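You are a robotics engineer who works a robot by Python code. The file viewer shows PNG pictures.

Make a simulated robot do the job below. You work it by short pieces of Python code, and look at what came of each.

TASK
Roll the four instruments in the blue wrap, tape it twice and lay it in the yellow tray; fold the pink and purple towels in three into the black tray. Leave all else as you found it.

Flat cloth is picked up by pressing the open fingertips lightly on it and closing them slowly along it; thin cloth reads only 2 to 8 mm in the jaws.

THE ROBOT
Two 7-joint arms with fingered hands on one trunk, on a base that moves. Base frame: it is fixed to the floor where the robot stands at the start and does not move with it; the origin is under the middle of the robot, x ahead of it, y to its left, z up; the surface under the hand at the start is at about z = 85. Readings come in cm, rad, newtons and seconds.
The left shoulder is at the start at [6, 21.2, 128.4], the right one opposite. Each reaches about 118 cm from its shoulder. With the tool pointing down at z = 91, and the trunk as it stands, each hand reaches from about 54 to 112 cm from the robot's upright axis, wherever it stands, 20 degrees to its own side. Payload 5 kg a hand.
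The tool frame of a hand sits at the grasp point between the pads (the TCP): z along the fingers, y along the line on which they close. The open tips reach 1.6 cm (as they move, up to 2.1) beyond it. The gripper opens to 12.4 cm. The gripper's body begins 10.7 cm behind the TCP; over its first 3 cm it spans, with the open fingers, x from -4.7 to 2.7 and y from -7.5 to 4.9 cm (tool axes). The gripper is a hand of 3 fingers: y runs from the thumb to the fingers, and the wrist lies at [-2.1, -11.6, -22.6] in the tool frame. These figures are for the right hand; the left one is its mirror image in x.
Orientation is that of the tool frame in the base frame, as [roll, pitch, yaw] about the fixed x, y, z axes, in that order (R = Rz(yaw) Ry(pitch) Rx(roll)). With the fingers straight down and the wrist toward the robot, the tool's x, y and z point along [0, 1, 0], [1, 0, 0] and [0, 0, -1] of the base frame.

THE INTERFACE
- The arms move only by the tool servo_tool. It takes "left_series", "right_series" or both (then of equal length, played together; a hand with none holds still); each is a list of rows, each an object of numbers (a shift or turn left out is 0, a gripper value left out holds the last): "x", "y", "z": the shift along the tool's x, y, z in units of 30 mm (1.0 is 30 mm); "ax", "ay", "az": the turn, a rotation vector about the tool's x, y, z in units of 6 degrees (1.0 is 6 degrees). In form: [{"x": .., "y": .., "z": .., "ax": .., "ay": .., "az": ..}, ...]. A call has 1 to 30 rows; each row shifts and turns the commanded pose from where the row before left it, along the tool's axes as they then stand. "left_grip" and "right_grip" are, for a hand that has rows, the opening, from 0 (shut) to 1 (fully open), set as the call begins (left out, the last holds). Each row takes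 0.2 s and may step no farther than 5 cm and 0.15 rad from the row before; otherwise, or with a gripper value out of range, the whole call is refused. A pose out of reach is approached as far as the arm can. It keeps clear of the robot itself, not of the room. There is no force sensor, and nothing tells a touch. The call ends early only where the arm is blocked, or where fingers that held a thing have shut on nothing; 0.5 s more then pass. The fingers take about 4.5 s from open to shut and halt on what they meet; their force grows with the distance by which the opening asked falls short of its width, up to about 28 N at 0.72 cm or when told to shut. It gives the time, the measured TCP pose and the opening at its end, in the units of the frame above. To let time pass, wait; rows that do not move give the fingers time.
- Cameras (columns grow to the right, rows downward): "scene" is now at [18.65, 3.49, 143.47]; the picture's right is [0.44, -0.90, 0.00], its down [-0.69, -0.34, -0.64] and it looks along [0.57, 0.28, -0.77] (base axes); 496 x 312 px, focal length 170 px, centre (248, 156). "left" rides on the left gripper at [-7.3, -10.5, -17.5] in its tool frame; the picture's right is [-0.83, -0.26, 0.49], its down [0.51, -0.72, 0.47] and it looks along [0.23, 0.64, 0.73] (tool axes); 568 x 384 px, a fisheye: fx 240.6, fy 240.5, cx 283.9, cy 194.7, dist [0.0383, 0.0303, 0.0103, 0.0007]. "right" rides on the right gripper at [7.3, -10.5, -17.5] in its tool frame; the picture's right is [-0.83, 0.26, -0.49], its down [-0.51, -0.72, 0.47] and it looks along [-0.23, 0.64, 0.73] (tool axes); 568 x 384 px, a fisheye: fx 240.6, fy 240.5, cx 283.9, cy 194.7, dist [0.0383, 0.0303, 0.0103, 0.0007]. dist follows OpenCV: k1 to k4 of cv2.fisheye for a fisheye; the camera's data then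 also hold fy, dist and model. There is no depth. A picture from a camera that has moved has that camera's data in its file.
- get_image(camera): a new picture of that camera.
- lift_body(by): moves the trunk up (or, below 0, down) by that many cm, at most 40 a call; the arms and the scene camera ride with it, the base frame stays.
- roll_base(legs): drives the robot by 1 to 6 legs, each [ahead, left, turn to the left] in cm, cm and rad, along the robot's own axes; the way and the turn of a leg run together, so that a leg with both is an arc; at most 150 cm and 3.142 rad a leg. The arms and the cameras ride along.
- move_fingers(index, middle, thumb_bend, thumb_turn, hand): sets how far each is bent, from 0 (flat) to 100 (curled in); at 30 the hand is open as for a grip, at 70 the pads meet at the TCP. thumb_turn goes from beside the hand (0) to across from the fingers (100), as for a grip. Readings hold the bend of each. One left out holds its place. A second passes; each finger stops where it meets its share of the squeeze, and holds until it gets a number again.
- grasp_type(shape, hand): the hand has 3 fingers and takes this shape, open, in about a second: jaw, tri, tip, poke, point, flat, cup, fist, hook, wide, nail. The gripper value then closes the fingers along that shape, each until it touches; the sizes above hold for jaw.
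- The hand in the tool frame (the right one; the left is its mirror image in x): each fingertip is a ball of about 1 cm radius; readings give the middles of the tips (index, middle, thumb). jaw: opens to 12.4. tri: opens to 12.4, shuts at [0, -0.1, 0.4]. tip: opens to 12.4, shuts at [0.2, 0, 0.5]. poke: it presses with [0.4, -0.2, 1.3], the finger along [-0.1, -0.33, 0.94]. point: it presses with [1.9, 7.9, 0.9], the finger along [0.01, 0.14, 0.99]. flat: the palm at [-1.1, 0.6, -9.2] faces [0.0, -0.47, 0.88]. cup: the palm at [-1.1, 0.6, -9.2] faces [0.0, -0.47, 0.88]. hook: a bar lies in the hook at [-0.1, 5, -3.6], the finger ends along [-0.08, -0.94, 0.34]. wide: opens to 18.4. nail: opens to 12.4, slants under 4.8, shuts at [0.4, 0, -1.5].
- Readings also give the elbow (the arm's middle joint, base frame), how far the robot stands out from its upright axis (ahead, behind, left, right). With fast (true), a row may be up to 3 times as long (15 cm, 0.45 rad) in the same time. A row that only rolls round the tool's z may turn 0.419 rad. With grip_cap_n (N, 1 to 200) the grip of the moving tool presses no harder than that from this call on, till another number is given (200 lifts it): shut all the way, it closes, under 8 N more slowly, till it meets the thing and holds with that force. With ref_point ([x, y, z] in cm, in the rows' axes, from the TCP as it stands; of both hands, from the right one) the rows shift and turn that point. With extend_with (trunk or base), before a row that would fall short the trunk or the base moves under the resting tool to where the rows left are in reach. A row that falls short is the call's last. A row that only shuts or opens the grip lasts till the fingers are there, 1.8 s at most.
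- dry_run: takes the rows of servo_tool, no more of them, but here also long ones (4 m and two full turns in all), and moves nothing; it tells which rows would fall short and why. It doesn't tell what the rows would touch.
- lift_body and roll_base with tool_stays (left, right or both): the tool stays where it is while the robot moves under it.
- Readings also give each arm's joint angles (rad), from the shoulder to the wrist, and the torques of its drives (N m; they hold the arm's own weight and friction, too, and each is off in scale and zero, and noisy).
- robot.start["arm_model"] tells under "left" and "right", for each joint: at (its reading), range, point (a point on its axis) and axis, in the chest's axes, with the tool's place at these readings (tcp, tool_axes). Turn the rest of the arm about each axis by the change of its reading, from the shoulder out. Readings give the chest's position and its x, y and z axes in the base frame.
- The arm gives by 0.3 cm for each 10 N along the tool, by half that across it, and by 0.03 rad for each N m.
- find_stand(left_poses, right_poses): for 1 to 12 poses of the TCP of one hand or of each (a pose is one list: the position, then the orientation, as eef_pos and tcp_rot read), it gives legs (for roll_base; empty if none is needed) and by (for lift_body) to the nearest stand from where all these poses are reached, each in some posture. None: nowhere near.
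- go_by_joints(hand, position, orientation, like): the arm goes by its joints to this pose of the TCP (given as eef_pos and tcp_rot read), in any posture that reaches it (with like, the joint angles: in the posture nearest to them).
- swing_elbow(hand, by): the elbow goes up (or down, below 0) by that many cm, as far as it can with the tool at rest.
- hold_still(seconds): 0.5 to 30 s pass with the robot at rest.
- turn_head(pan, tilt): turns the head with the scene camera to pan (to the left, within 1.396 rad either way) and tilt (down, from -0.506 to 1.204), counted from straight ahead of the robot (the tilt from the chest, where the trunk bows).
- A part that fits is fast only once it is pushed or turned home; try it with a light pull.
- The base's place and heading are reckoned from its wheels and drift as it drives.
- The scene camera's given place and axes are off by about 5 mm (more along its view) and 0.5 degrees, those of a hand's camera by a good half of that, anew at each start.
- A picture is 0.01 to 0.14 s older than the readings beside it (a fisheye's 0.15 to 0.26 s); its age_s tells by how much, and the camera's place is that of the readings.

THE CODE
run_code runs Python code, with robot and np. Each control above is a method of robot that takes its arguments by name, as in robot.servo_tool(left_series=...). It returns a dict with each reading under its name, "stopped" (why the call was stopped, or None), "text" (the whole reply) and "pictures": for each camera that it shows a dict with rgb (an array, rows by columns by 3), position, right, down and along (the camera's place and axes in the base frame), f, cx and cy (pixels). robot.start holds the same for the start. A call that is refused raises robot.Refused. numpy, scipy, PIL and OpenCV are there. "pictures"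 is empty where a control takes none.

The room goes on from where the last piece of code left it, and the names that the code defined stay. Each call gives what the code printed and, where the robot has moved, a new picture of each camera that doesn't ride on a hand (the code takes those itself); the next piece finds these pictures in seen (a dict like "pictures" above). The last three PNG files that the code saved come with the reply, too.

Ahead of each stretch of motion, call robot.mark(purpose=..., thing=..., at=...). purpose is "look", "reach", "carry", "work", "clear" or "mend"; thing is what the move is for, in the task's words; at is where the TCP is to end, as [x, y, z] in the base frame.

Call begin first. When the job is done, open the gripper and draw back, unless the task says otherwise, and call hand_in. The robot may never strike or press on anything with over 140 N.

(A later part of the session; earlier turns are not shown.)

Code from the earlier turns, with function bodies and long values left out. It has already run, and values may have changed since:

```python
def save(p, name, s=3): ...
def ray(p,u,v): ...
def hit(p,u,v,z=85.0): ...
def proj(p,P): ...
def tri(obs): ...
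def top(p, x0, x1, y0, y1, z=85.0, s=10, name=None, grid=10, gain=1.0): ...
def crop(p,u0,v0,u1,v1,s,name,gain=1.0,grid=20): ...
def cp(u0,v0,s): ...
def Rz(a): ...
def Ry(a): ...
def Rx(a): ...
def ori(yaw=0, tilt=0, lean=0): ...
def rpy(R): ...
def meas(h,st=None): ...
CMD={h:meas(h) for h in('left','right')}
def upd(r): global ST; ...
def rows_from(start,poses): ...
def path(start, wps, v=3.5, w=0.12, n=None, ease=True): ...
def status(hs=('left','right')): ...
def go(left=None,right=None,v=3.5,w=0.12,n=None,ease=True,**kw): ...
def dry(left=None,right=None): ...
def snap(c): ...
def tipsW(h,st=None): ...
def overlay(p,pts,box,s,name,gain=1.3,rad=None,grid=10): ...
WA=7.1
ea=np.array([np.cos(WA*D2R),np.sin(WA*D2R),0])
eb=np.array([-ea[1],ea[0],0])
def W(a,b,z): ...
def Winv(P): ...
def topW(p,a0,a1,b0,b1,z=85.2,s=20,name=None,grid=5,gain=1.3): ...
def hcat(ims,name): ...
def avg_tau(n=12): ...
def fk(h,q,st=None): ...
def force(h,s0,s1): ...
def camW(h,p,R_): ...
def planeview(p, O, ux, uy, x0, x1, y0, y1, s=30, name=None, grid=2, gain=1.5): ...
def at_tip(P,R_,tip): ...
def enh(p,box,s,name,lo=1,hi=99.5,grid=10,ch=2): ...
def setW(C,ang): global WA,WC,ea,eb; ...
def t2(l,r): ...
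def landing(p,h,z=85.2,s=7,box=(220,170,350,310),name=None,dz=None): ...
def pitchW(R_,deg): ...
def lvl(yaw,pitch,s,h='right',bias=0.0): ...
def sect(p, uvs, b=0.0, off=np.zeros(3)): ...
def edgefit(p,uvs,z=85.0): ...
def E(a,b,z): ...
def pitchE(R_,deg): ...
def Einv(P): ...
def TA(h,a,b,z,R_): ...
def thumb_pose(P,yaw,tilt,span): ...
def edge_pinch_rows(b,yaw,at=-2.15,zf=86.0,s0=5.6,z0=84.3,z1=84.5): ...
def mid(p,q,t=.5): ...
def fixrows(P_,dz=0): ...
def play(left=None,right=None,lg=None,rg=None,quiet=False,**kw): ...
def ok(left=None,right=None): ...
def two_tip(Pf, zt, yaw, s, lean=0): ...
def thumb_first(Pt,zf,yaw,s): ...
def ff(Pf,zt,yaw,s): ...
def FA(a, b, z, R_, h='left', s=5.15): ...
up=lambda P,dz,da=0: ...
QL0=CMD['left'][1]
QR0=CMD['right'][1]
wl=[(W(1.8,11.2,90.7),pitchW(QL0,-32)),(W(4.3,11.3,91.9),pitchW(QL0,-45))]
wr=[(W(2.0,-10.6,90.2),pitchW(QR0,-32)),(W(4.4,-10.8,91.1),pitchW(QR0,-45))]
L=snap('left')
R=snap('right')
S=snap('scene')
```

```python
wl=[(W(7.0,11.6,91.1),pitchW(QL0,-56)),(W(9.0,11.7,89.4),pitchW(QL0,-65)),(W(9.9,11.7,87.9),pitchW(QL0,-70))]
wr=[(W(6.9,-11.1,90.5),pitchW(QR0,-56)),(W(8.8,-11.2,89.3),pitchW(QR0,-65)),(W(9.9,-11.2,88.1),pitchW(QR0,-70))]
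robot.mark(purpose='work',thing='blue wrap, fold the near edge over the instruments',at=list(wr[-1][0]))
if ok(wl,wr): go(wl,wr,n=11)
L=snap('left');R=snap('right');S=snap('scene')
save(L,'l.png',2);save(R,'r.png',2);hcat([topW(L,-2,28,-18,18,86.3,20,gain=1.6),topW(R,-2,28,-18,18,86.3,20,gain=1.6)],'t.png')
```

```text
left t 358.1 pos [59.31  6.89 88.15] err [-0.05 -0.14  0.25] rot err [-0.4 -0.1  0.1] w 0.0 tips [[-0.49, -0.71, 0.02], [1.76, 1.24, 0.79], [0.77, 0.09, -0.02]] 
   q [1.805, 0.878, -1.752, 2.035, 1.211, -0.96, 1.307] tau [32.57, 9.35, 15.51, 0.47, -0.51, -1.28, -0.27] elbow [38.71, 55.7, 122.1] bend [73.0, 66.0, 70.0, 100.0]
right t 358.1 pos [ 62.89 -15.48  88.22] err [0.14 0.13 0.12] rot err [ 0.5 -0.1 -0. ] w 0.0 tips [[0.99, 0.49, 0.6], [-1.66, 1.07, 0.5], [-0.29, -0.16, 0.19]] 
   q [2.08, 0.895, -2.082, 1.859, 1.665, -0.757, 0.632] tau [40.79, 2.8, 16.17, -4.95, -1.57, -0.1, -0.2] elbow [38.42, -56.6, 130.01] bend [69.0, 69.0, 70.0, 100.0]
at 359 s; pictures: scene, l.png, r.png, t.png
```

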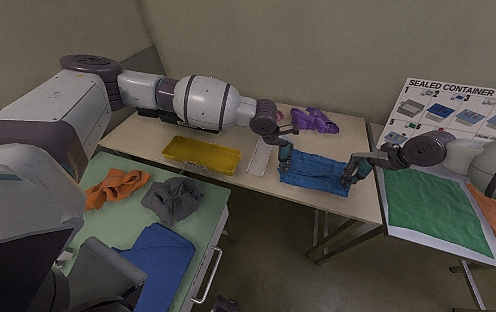

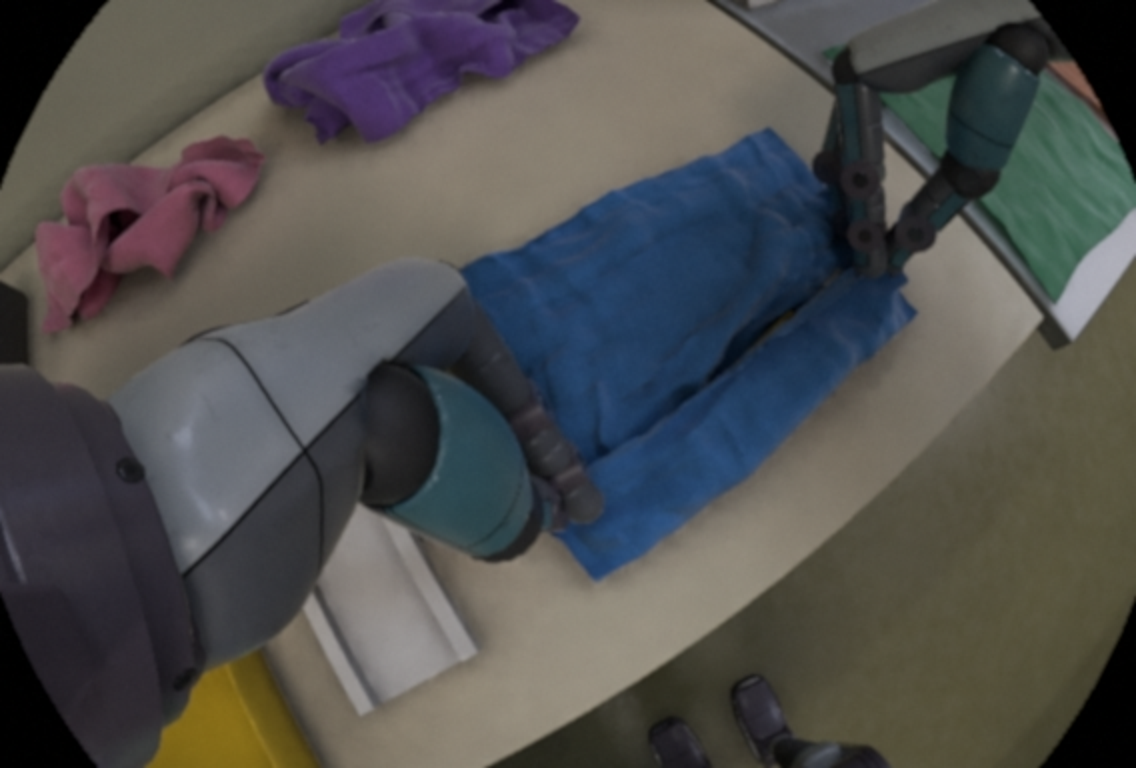

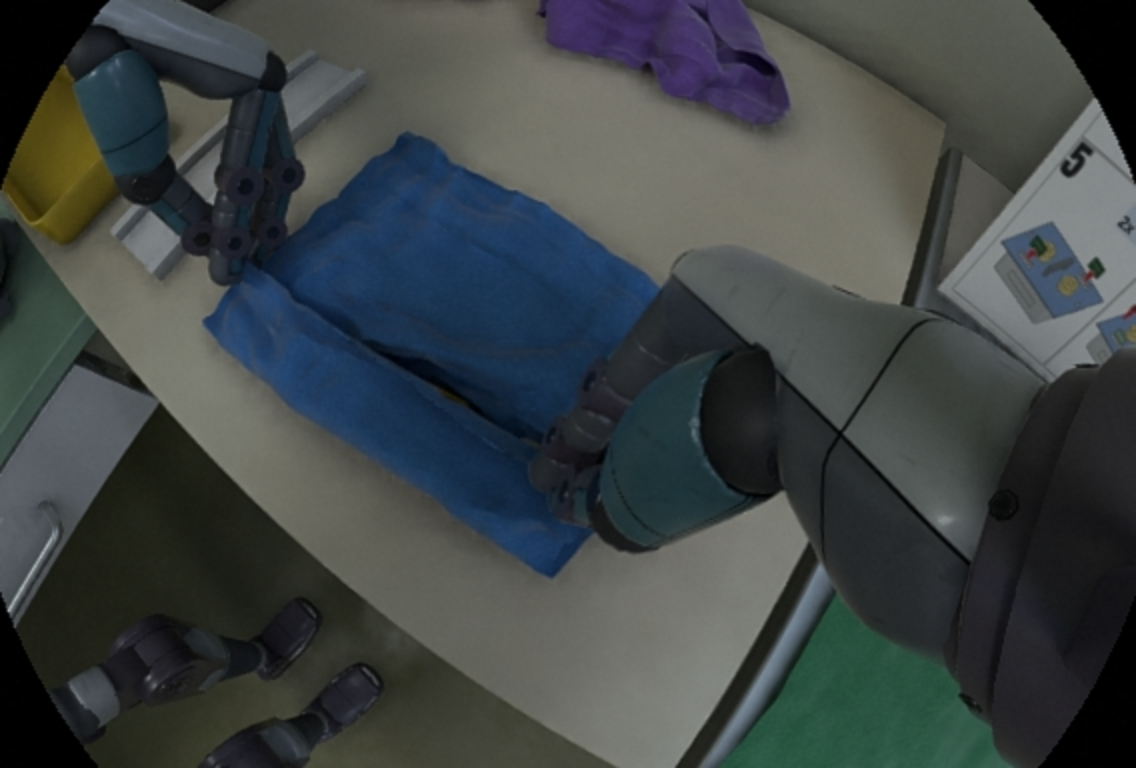

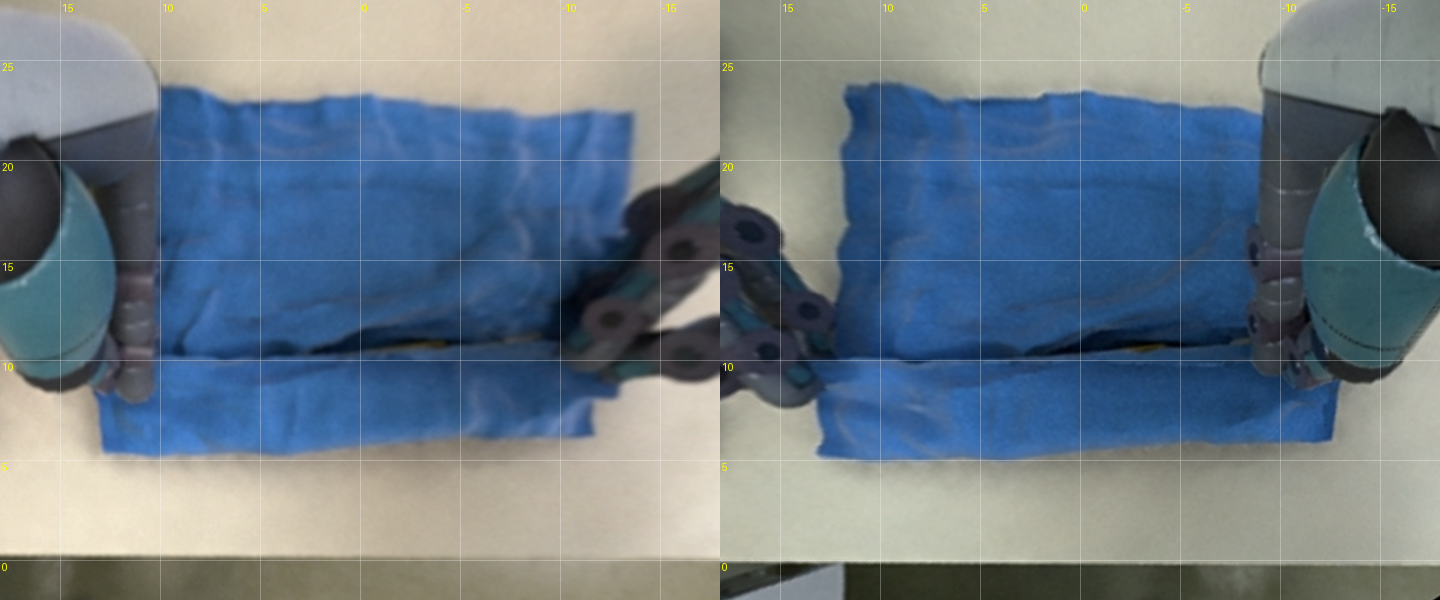

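```python
robot.mark(purpose='reach',thing='blue wrap, far corners',at=list(W(19.7,-11.6,88.5)))
l0=CMD['left'];r0=CMD['right']
def rel(P,sg): return [(P[0]+np.array([0,0,z])+ea*a+eb*sg*b,P[1]) for a,b,z in [(0,-0.1,0.1),(0,-0.2,0.25),(0.1,-0.2,0.4),(0.3,-0.2,0.55),(0.8,-0.1,0.6),(1.6,0,0.6),(2.6,0,0.7)]]
play(rel(l0,1),rel(r0,-1),lg=0.205,rg=0.205,quiet=True)
QL=ori(WA-4,-0.5);QR=ori(WA+2,-0.5)
wl=[(W(15.5,11.0,90.0),mid(CMD['left'],(l0[0],QL),0.45)[1]),(W(20.6,9.8,89.0),QL)]
wr=[(W(15.3,-11.4,90.0),mid(CMD['right'],(r0[0],QR),0.45)[1]),(W(19.7,-11.6,89.0),QR)]
if ok(wl,wr): go(wl,wr,n=11)
L=snap('left');R=snap('right')
hcat([topW(L,-2,28,-18,18,85.3,20,gain=1.6),topW(R,-2,28,-18,18,85.3,20,gain=1.6)],'t.png')
hcat([landing(L,'left',85.2,5,(230,170,380,320)),landing(R,'right',85.2,5,(188,170,338,320))],'l.png');save(R,'r.png',2)
```

```text
left t 363.7 pos [70.15  6.96 89.08] err [-0.08  0.22  0.08] rot err [-0.1 -0.   0.2] w 2.64 tips [[-0.85, 2.2, 0.42], [1.58, 2.18, 0.6], [-0.01, -2.38, 0.34]] 
   q [1.873, 0.682, -1.826, 1.976, 0.707, -1.269, 1.602] tau [37.04, 1.65, 17.28, 2.19, -1.23, 0.05, 0.26] elbow [45.0, 48.6, 123.7] bend [62.0, 62.0, 61.0, 100.0]
right t 363.7 pos [ 72.74 -14.81  88.97] err [ 0.24 -0.25 -0.03] rot err [ 0.1  0.2 -0.3] w 2.57 tips [[0.92, 2.29, 0.53], [-1.52, 2.23, 0.48], [-0.06, -2.47, 0.3]] 
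   q [2.101, 0.794, -2.114, 1.925, 0.801, -0.843, 1.349] tau [41.64, -1.99, 17.44, -0.79, -1.4, 0.4, 0.17] elbow [41.69, -53.12, 131.29] bend [62.0, 61.0, 61.0, 100.0]
at 364 s; pictures: scene, tmp.png, l.png, r.png
```

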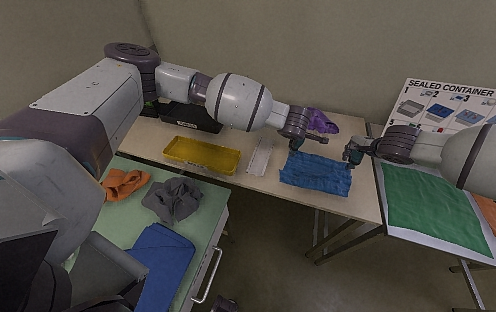

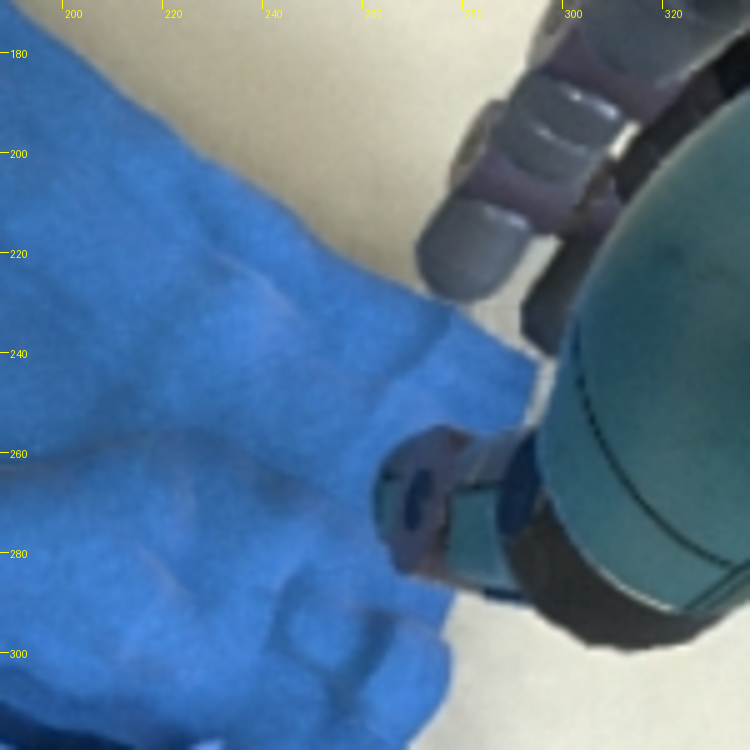

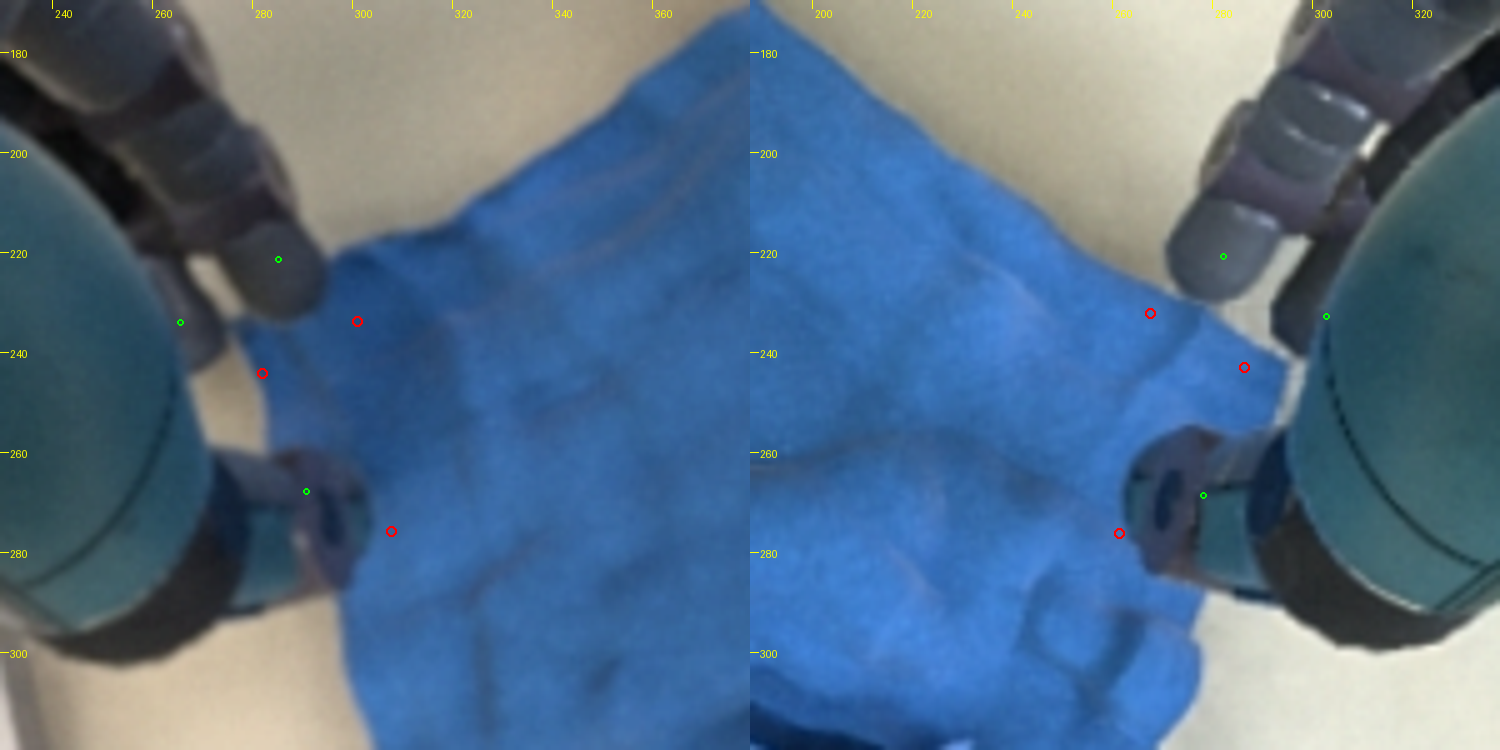

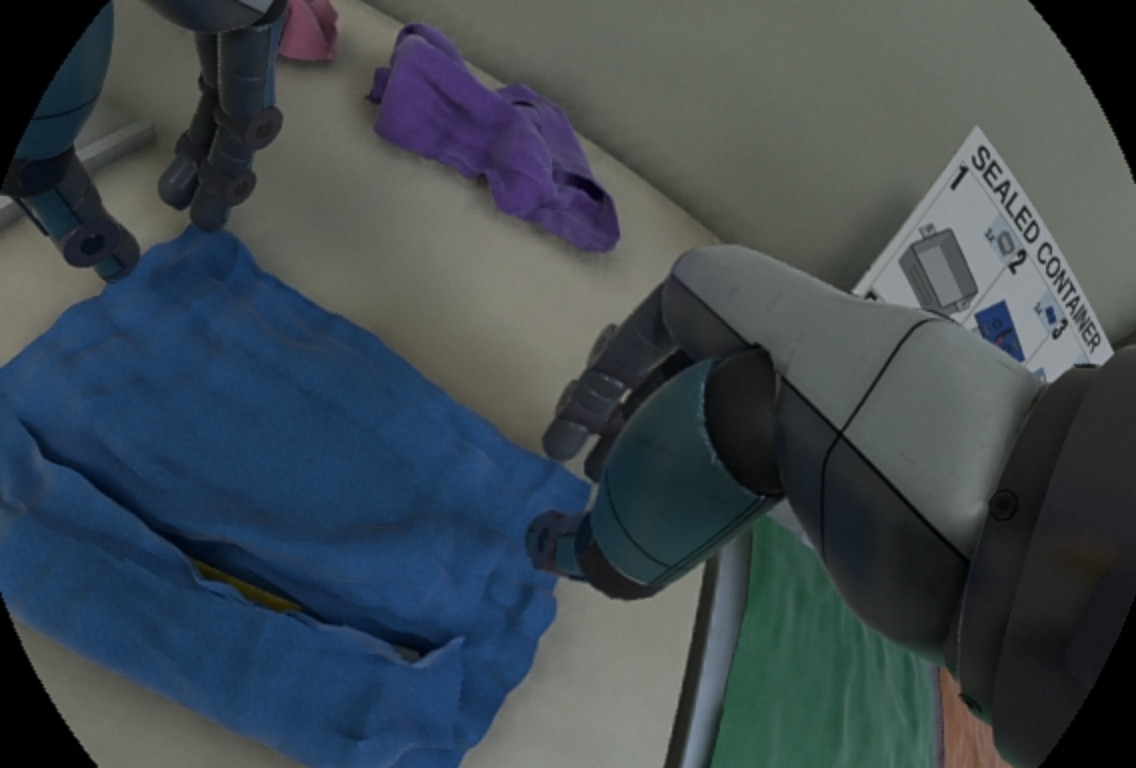

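View t.png

```text
The path t.png is not an absolute path, it should start with `/`. Maybe you meant /t.png?
```

```python
hcat([topW(L,-2,28,-18,18,86.2,20,gain=1.6),topW(R,-2,28,-18,18,86.2,20,gain=1.6)],'t.png')
save(L,'l.png',2);crop(R,0,190,260,384,5,'r.png',gain=1.9)
```

```text
at 364 s; pictures: t.png, l.png, r.png
```

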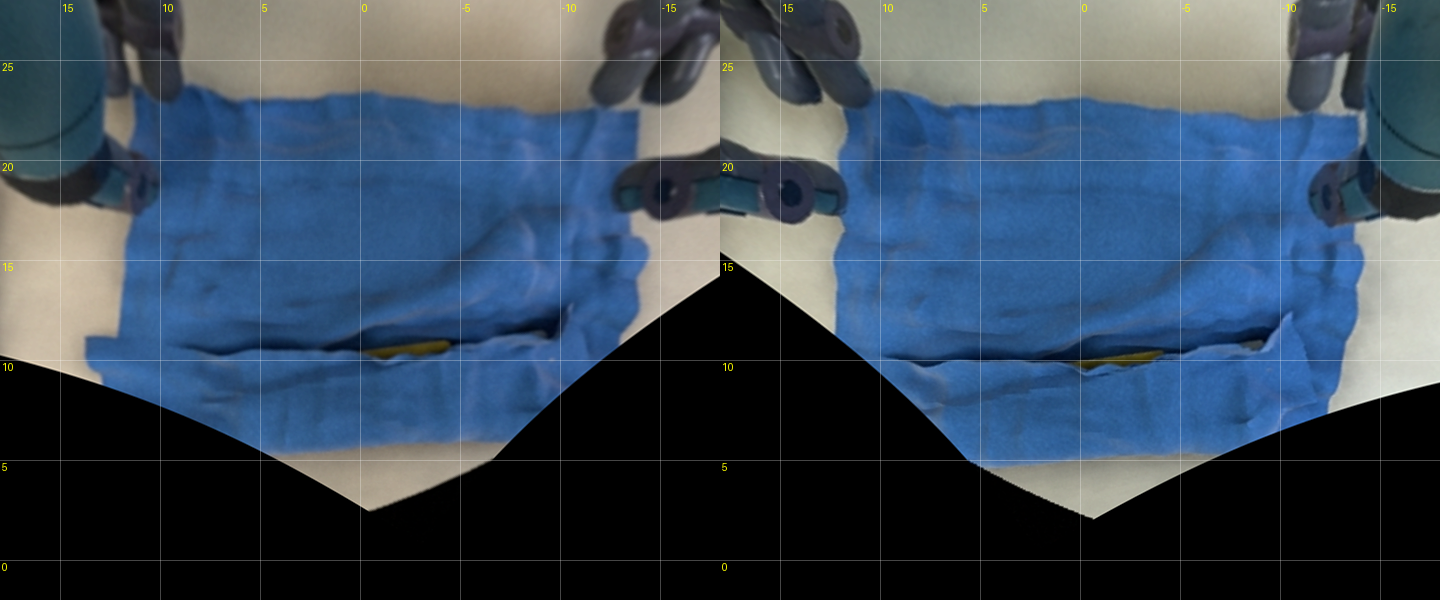

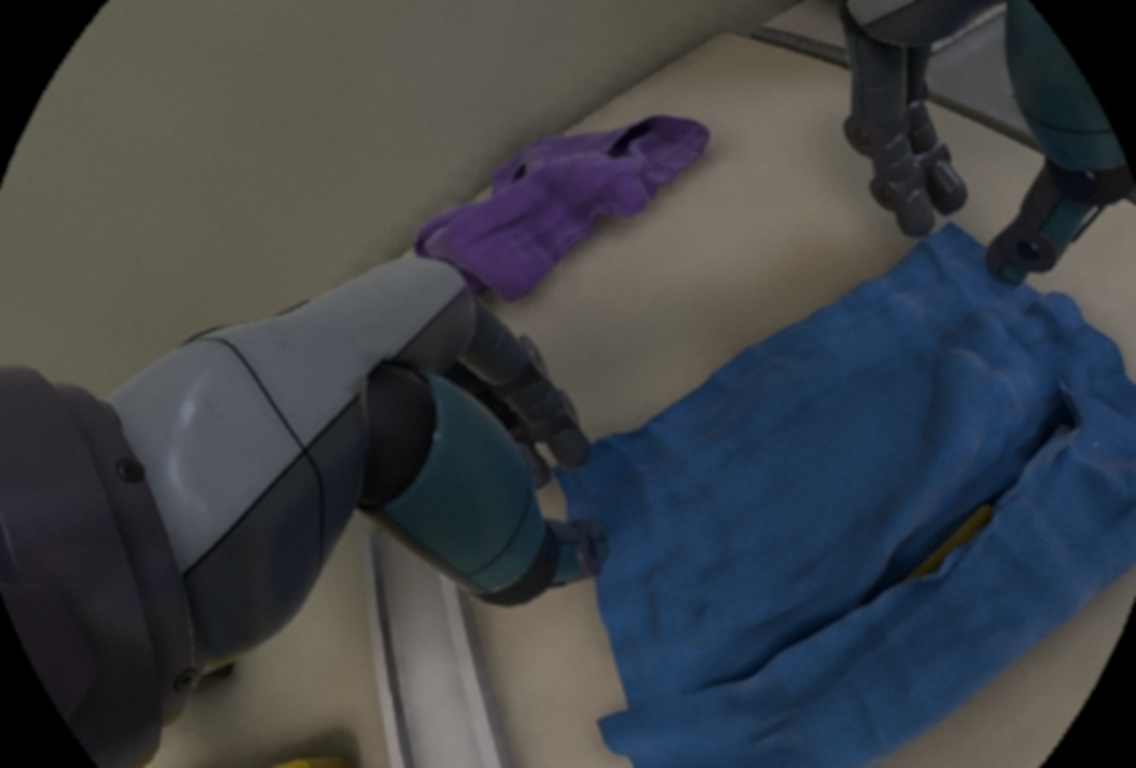

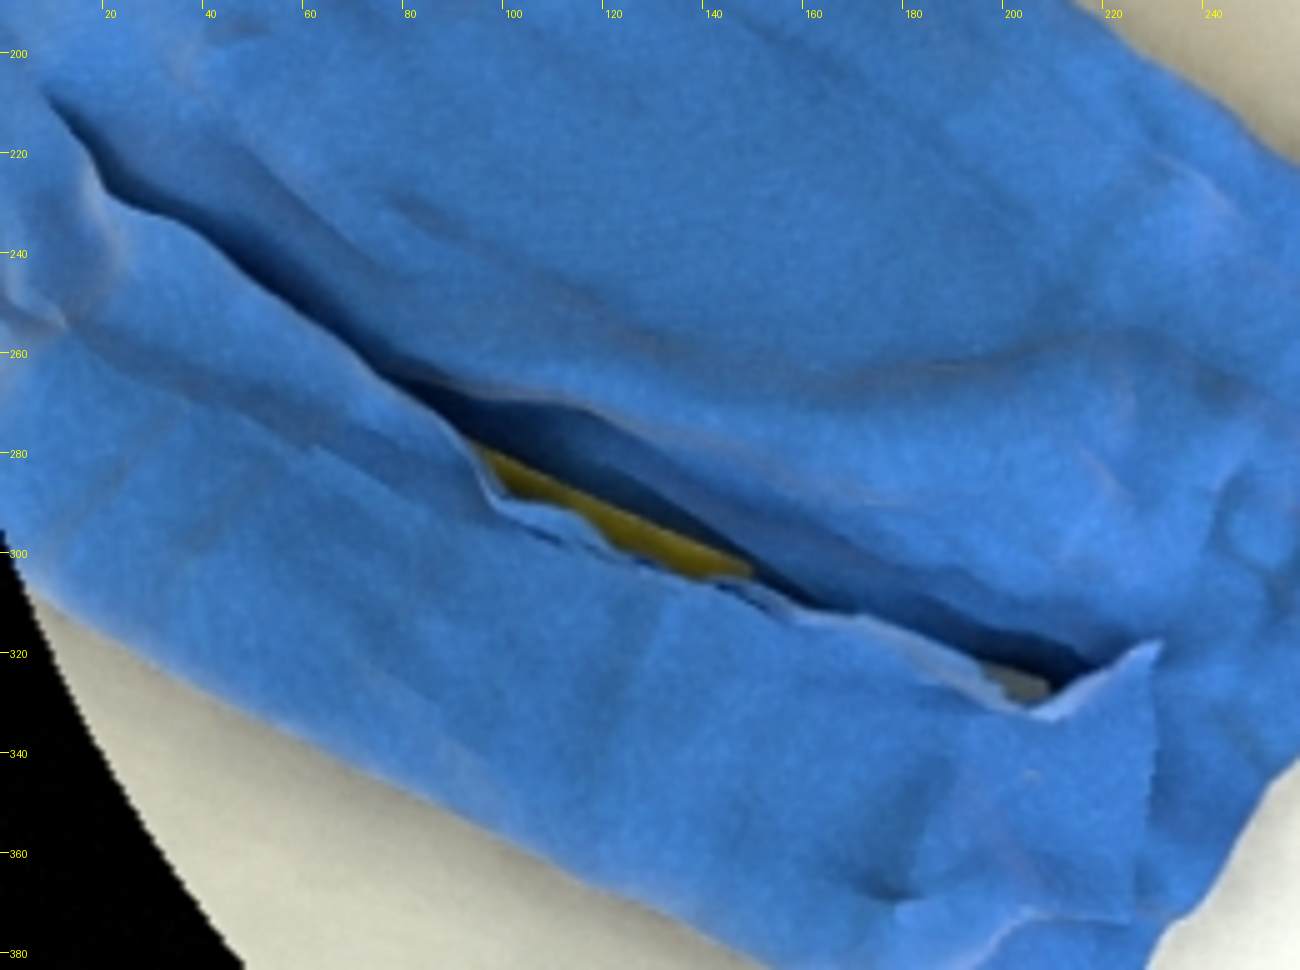

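```python
pl=(W(20.8,9.4,86.3),QL);pr=(W(19.35,-11.5,86.25),QR)
robot.mark(purpose='reach',thing='blue wrap, far corners',at=list(pr[0]))
go([up(pl,0.8),pl],[up(pr,0.8),pr],n=5)
play([pl]*6,[pr]*6,lg=0,rg=0,grip_cap_n=20)
l1=(W(19.6,9.5,89.0),pitchW(QL,4));r1=(W(18.4,-11.4,88.8),pitchW(QR,4))
robot.mark(purpose='work',thing='blue wrap, bring the far side over',at=list(r1[0]))
go([l1],[r1],n=5)
L=snap('left');R=snap('right')
save(L,'l.png',2);save(R,'r.png',2)
```

```text
left t 365.2 pos [70.4   6.57 86.56] err [-0.08  0.2   0.26] rot err [-0.1 -0.3  0.2] w 2.64 tips [[-0.85, 2.2, 0.42], [1.58, 2.18, 0.6], [-0.01, -2.38, 0.34]] 
   q [1.831, 0.665, -1.829, 1.944, 0.665, -1.251, 1.614] tau [35.15, 2.36, 16.48, 3.43, -0.43, -0.07, 0.14] elbow [45.21, 47.98, 122.0] bend [62.0, 62.0, 61.0, 100.0]
right t 365.2 pos [ 72.31 -14.76  86.46] err [ 0.17 -0.25  0.21] rot err [ 0.2  0.  -0.3] w 2.57 tips [[0.82, 2.23, 0.56], [-1.59, 2.18, 0.5], [-0.06, -2.47, 0.3]] 
   q [2.047, 0.791, -2.105, 1.915, 0.74, -0.836, 1.379] tau [38.63, -1.36, 16.19, 1.73, -0.66, 0.1, 0.22] elbow [41.79, -53.02, 129.41] bend [62.0, 62.0, 61.0, 100.0]
left t 368.1 pos [70.34  6.58 86.52] err [-0.14  0.21  0.22] rot err [-0.2 -0.   0.2] w 0.0 tips [[-1.35, 0.21, 0.45], [1.53, 0.09, 0.37], [-0.08, -1.0, 0.39]] 
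   q [1.831, 0.665, -1.829, 1.944, 0.668, -1.251, 1.611] tau [36.15, 0.97, 17.08, 0.85, -1.16, -0.05, 0.3] elbow [45.21, 47.98, 122.0] bend [70.0, 72.0, 70.0, 100.0]
right t 368.1 pos [ 72.27 -14.71  86.5 ] err [ 0.13 -0.2   0.25] rot err [ 0.2  0.1 -0.3] w 0.0 tips [[0.42, 0.34, 0.51], [-1.45, 0.1, 0.34], [-0.09, -1.11, 0.36]] 
   q [2.049, 0.791, -2.105, 1.915, 0.745, -0.836, 1.377] tau [38.84, -0.83, 14.56, 0.54, -1.09, 0.08, 0.28] elbow [41.9, -53.01, 129.41] bend [69.0, 72.0, 70.0, 100.0]
left t 369.8 pos [69.23  6.49 89.18] err [-0.05  0.2   0.18] rot err [0.1 0.1 0.1] w 0.0 tips [[-1.35, 0.21, 0.45], [1.53, 0.09, 0.37], [-0.08, -1.0, 0.39]] 
   q [1.857, 0.681, -1.831, 2.025, 0.609, -1.316, 1.656] tau [36.21, 0.45, 15.83, 2.34, -1.2, -0.34, 0.13] elbow [45.0, 48.6, 122.99] bend [70.0, 72.0, 70.0, 100.0]
right t 369.8 pos [ 71.33 -14.81  88.81] err [ 0.15 -0.25  0.01] rot err [-0.1  0.1 -0.3] w 0.0 tips [[0.42, 0.34, 0.51], [-1.45, 0.1, 0.34], [-0.09, -1.11, 0.36]] 
   q [2.065, 0.833, -2.094, 1.997, 0.644, -0.878, 1.442] tau [41.43, -2.0, 18.75, 0.35, -1.31, 0.35, 0.24] elbow [40.51, -54.51, 129.82] bend [69.0, 72.0, 70.0, 100.0]
at 370 s; pictures: scene, l.png, r.png
```

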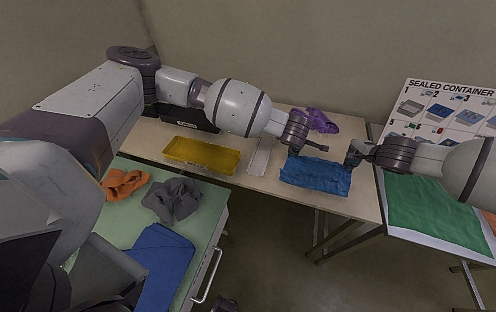

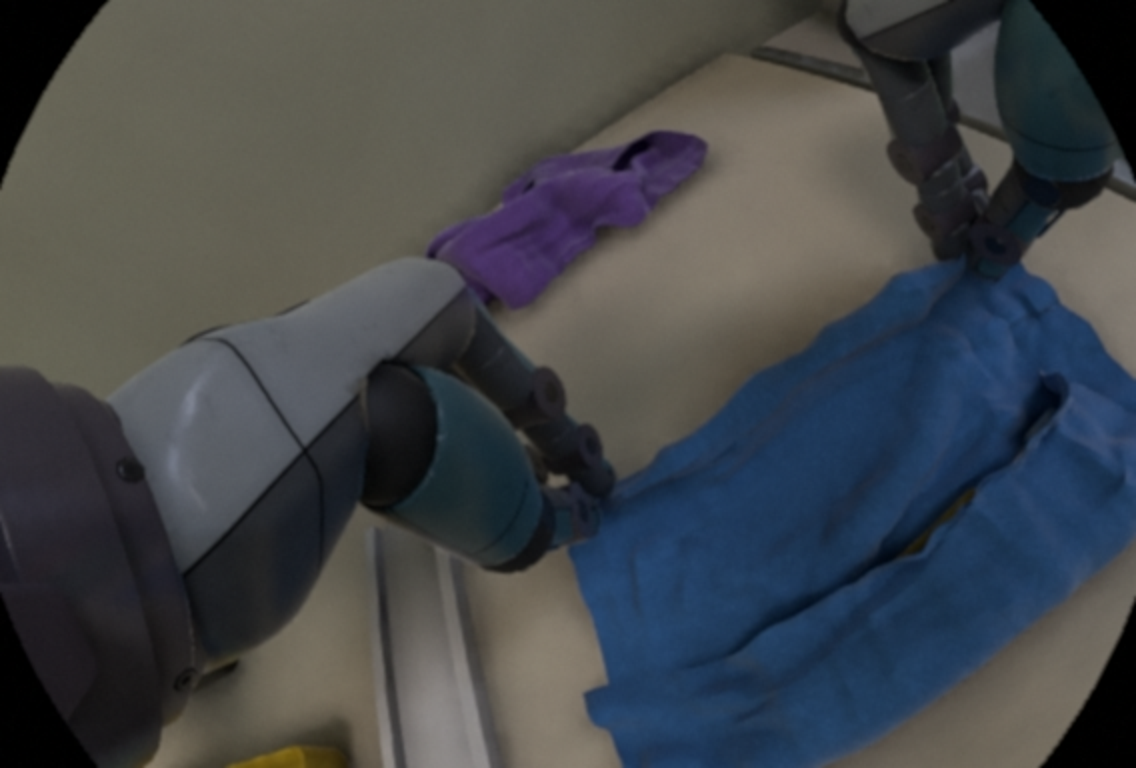

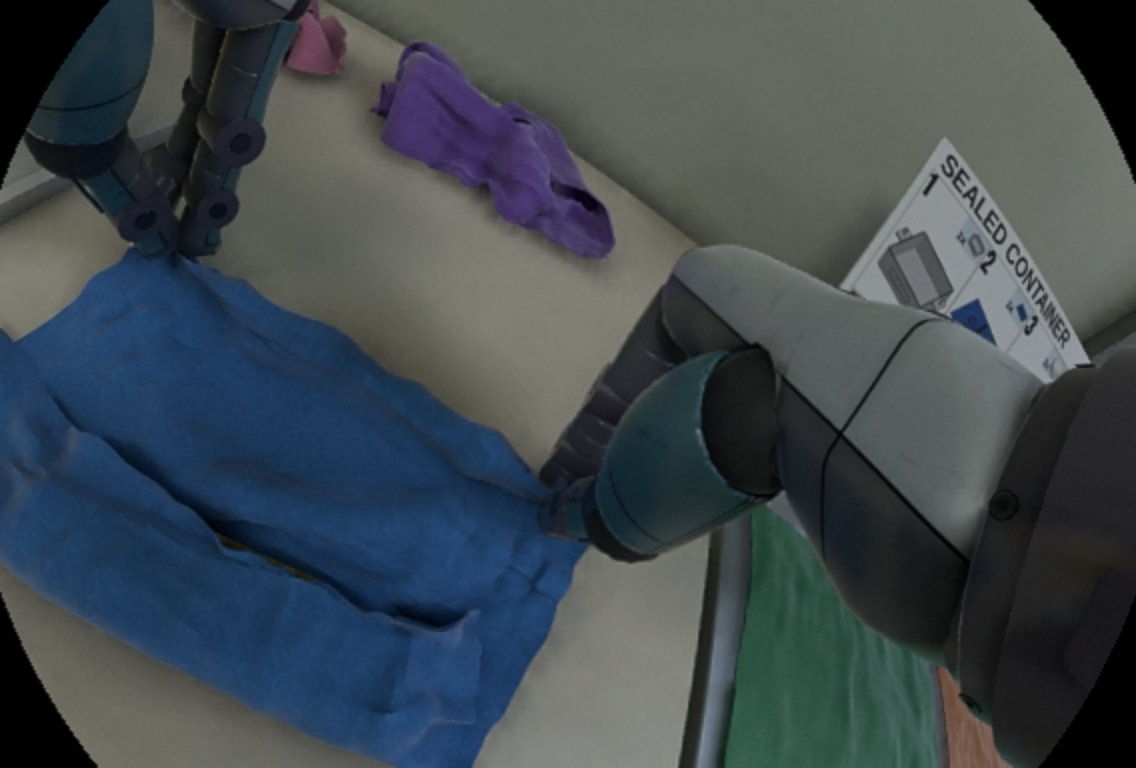

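```python
wl=[(W(a,b,z),pitchW(ori(WA-y,-0.5),p)) for a,b,z,p,y in [(16.5,9.7,92.0,5,5),(11.5,10.0,93.6,6,7),(7.0,10.2,92.2,8,9),(3.8,10.3,89.6,10,10),(2.2,10.3,87.6,10,10)]]
wr=[(W(a,b,z),pitchW(ori(WA+y,-0.5),p)) for a,b,z,p,y in [(16.0,-11.4,91.4,5,3),(12.0,-11.3,92.8,6,5),(8.0,-11.2,91.7,8,7),(5.2,-11.1,89.4,10,8),(3.8,-11.1,87.6,10,8)]]
robot.mark(purpose='work',thing='blue wrap, bring the far side over',at=list(wr[-1][0]))
if ok(wl,wr): go(wl,wr,n=18)
L=snap('left');R=snap('right')
hcat([topW(L,-4,20,-18,18,86.3,20,gain=1.6),topW(R,-4,20,-18,18,86.3,20,gain=1.6)],'t.png')
save(L,'l.png',2);save(R,'r.png',2)
```

```text
left t 373.9 pos [51.81  4.53 87.72] err [-0.14  0.02  0.12] rot err [-0.1  0.4  0.5] w 0.0 tips [[-1.35, 0.21, 0.45], [1.53, 0.09, 0.37], [-0.08, -1.0, 0.39]] 
   q [1.777, 0.677, -1.965, 2.41, 0.304, -1.604, 1.868] tau [30.02, 3.19, 13.72, 5.68, -0.93, -1.01, 0.08] elbow [44.41, 48.52, 119.41] bend [70.0, 72.0, 70.0, 100.0]
right t 373.9 pos [ 56.8  -16.56  87.62] err [ 0.1  -0.14  0.02] rot err [ 0.2  0.3 -0.2] w 0.0 tips [[0.47, 0.37, 0.46], [-1.45, 0.1, 0.34], [-0.09, -1.19, 0.53]] 
   q [1.974, 1.054, -2.149, 2.353, 0.243, -0.983, 1.546] tau [30.24, 0.71, 14.04, 4.74, -1.85, -0.47, 0.23] elbow [32.32, -61.31, 126.49] bend [69.0, 72.0, 70.0, 100.0]
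at 374 s; pictures: scene, t.png, l.png, r.png
```

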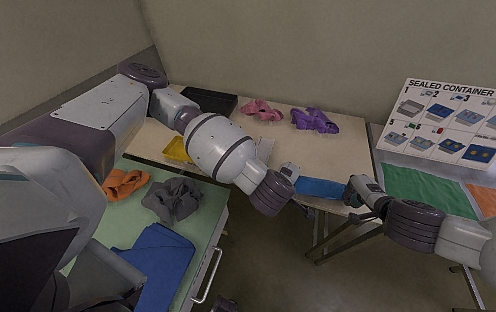

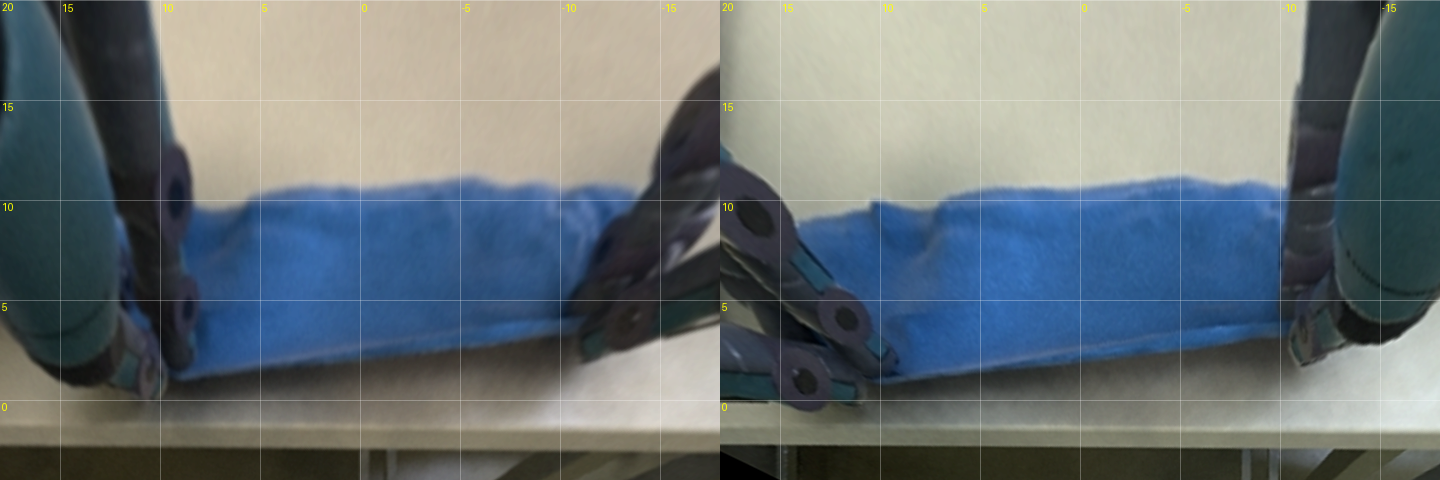

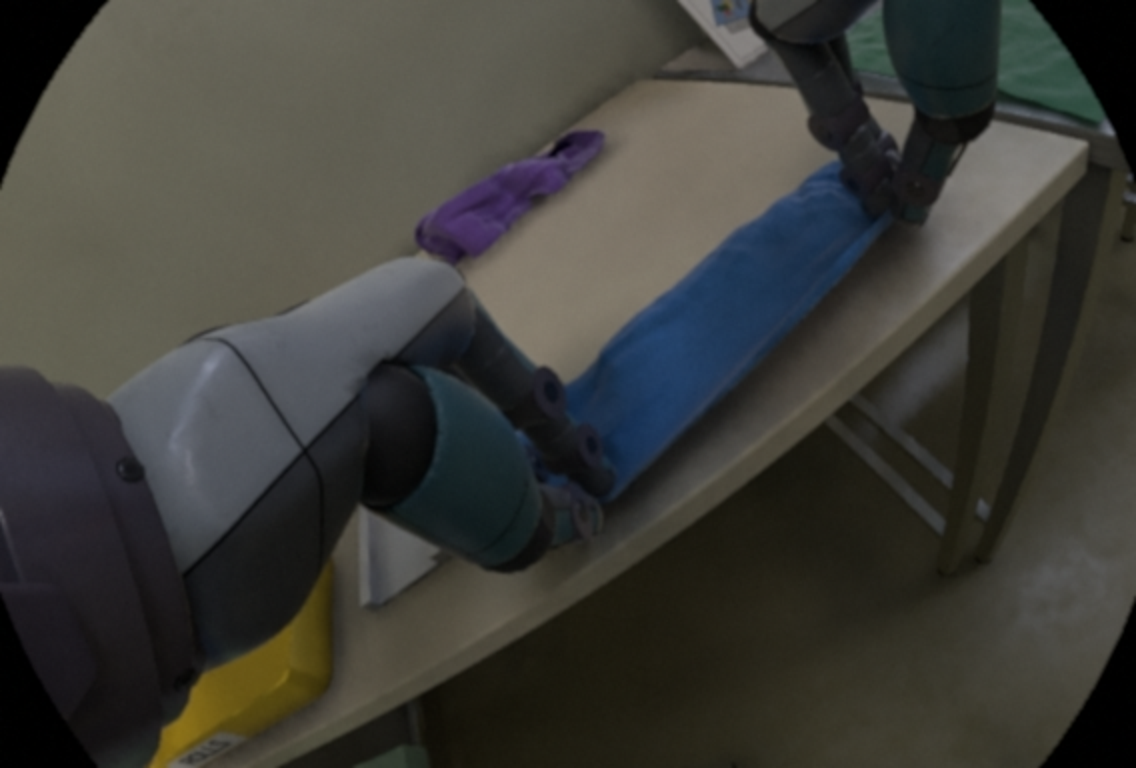

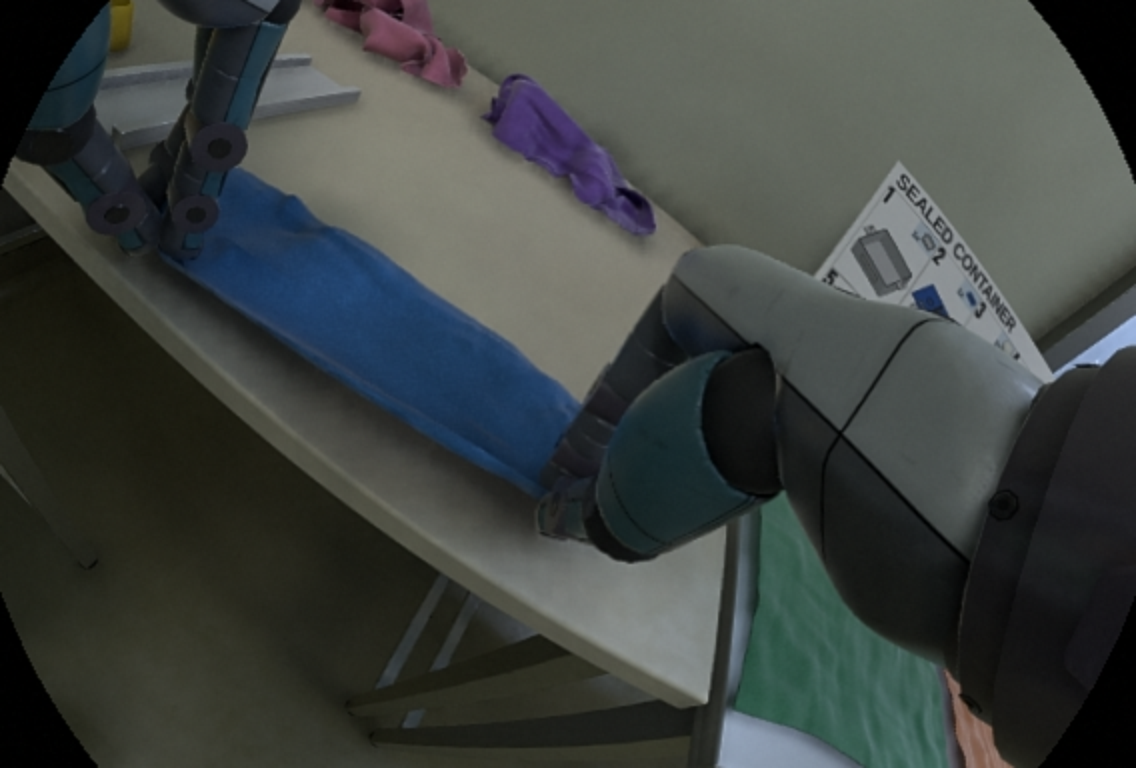

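```python
enh(R,(70,70,310,260),5,'r.png');enh(L,(260,70,470,260),5,'l.png')
S=snap('scene');enh(S,(280,165,360,215),13,'s.png')
```

```text
at 374 s; pictures: r.png, l.png, s.png
```

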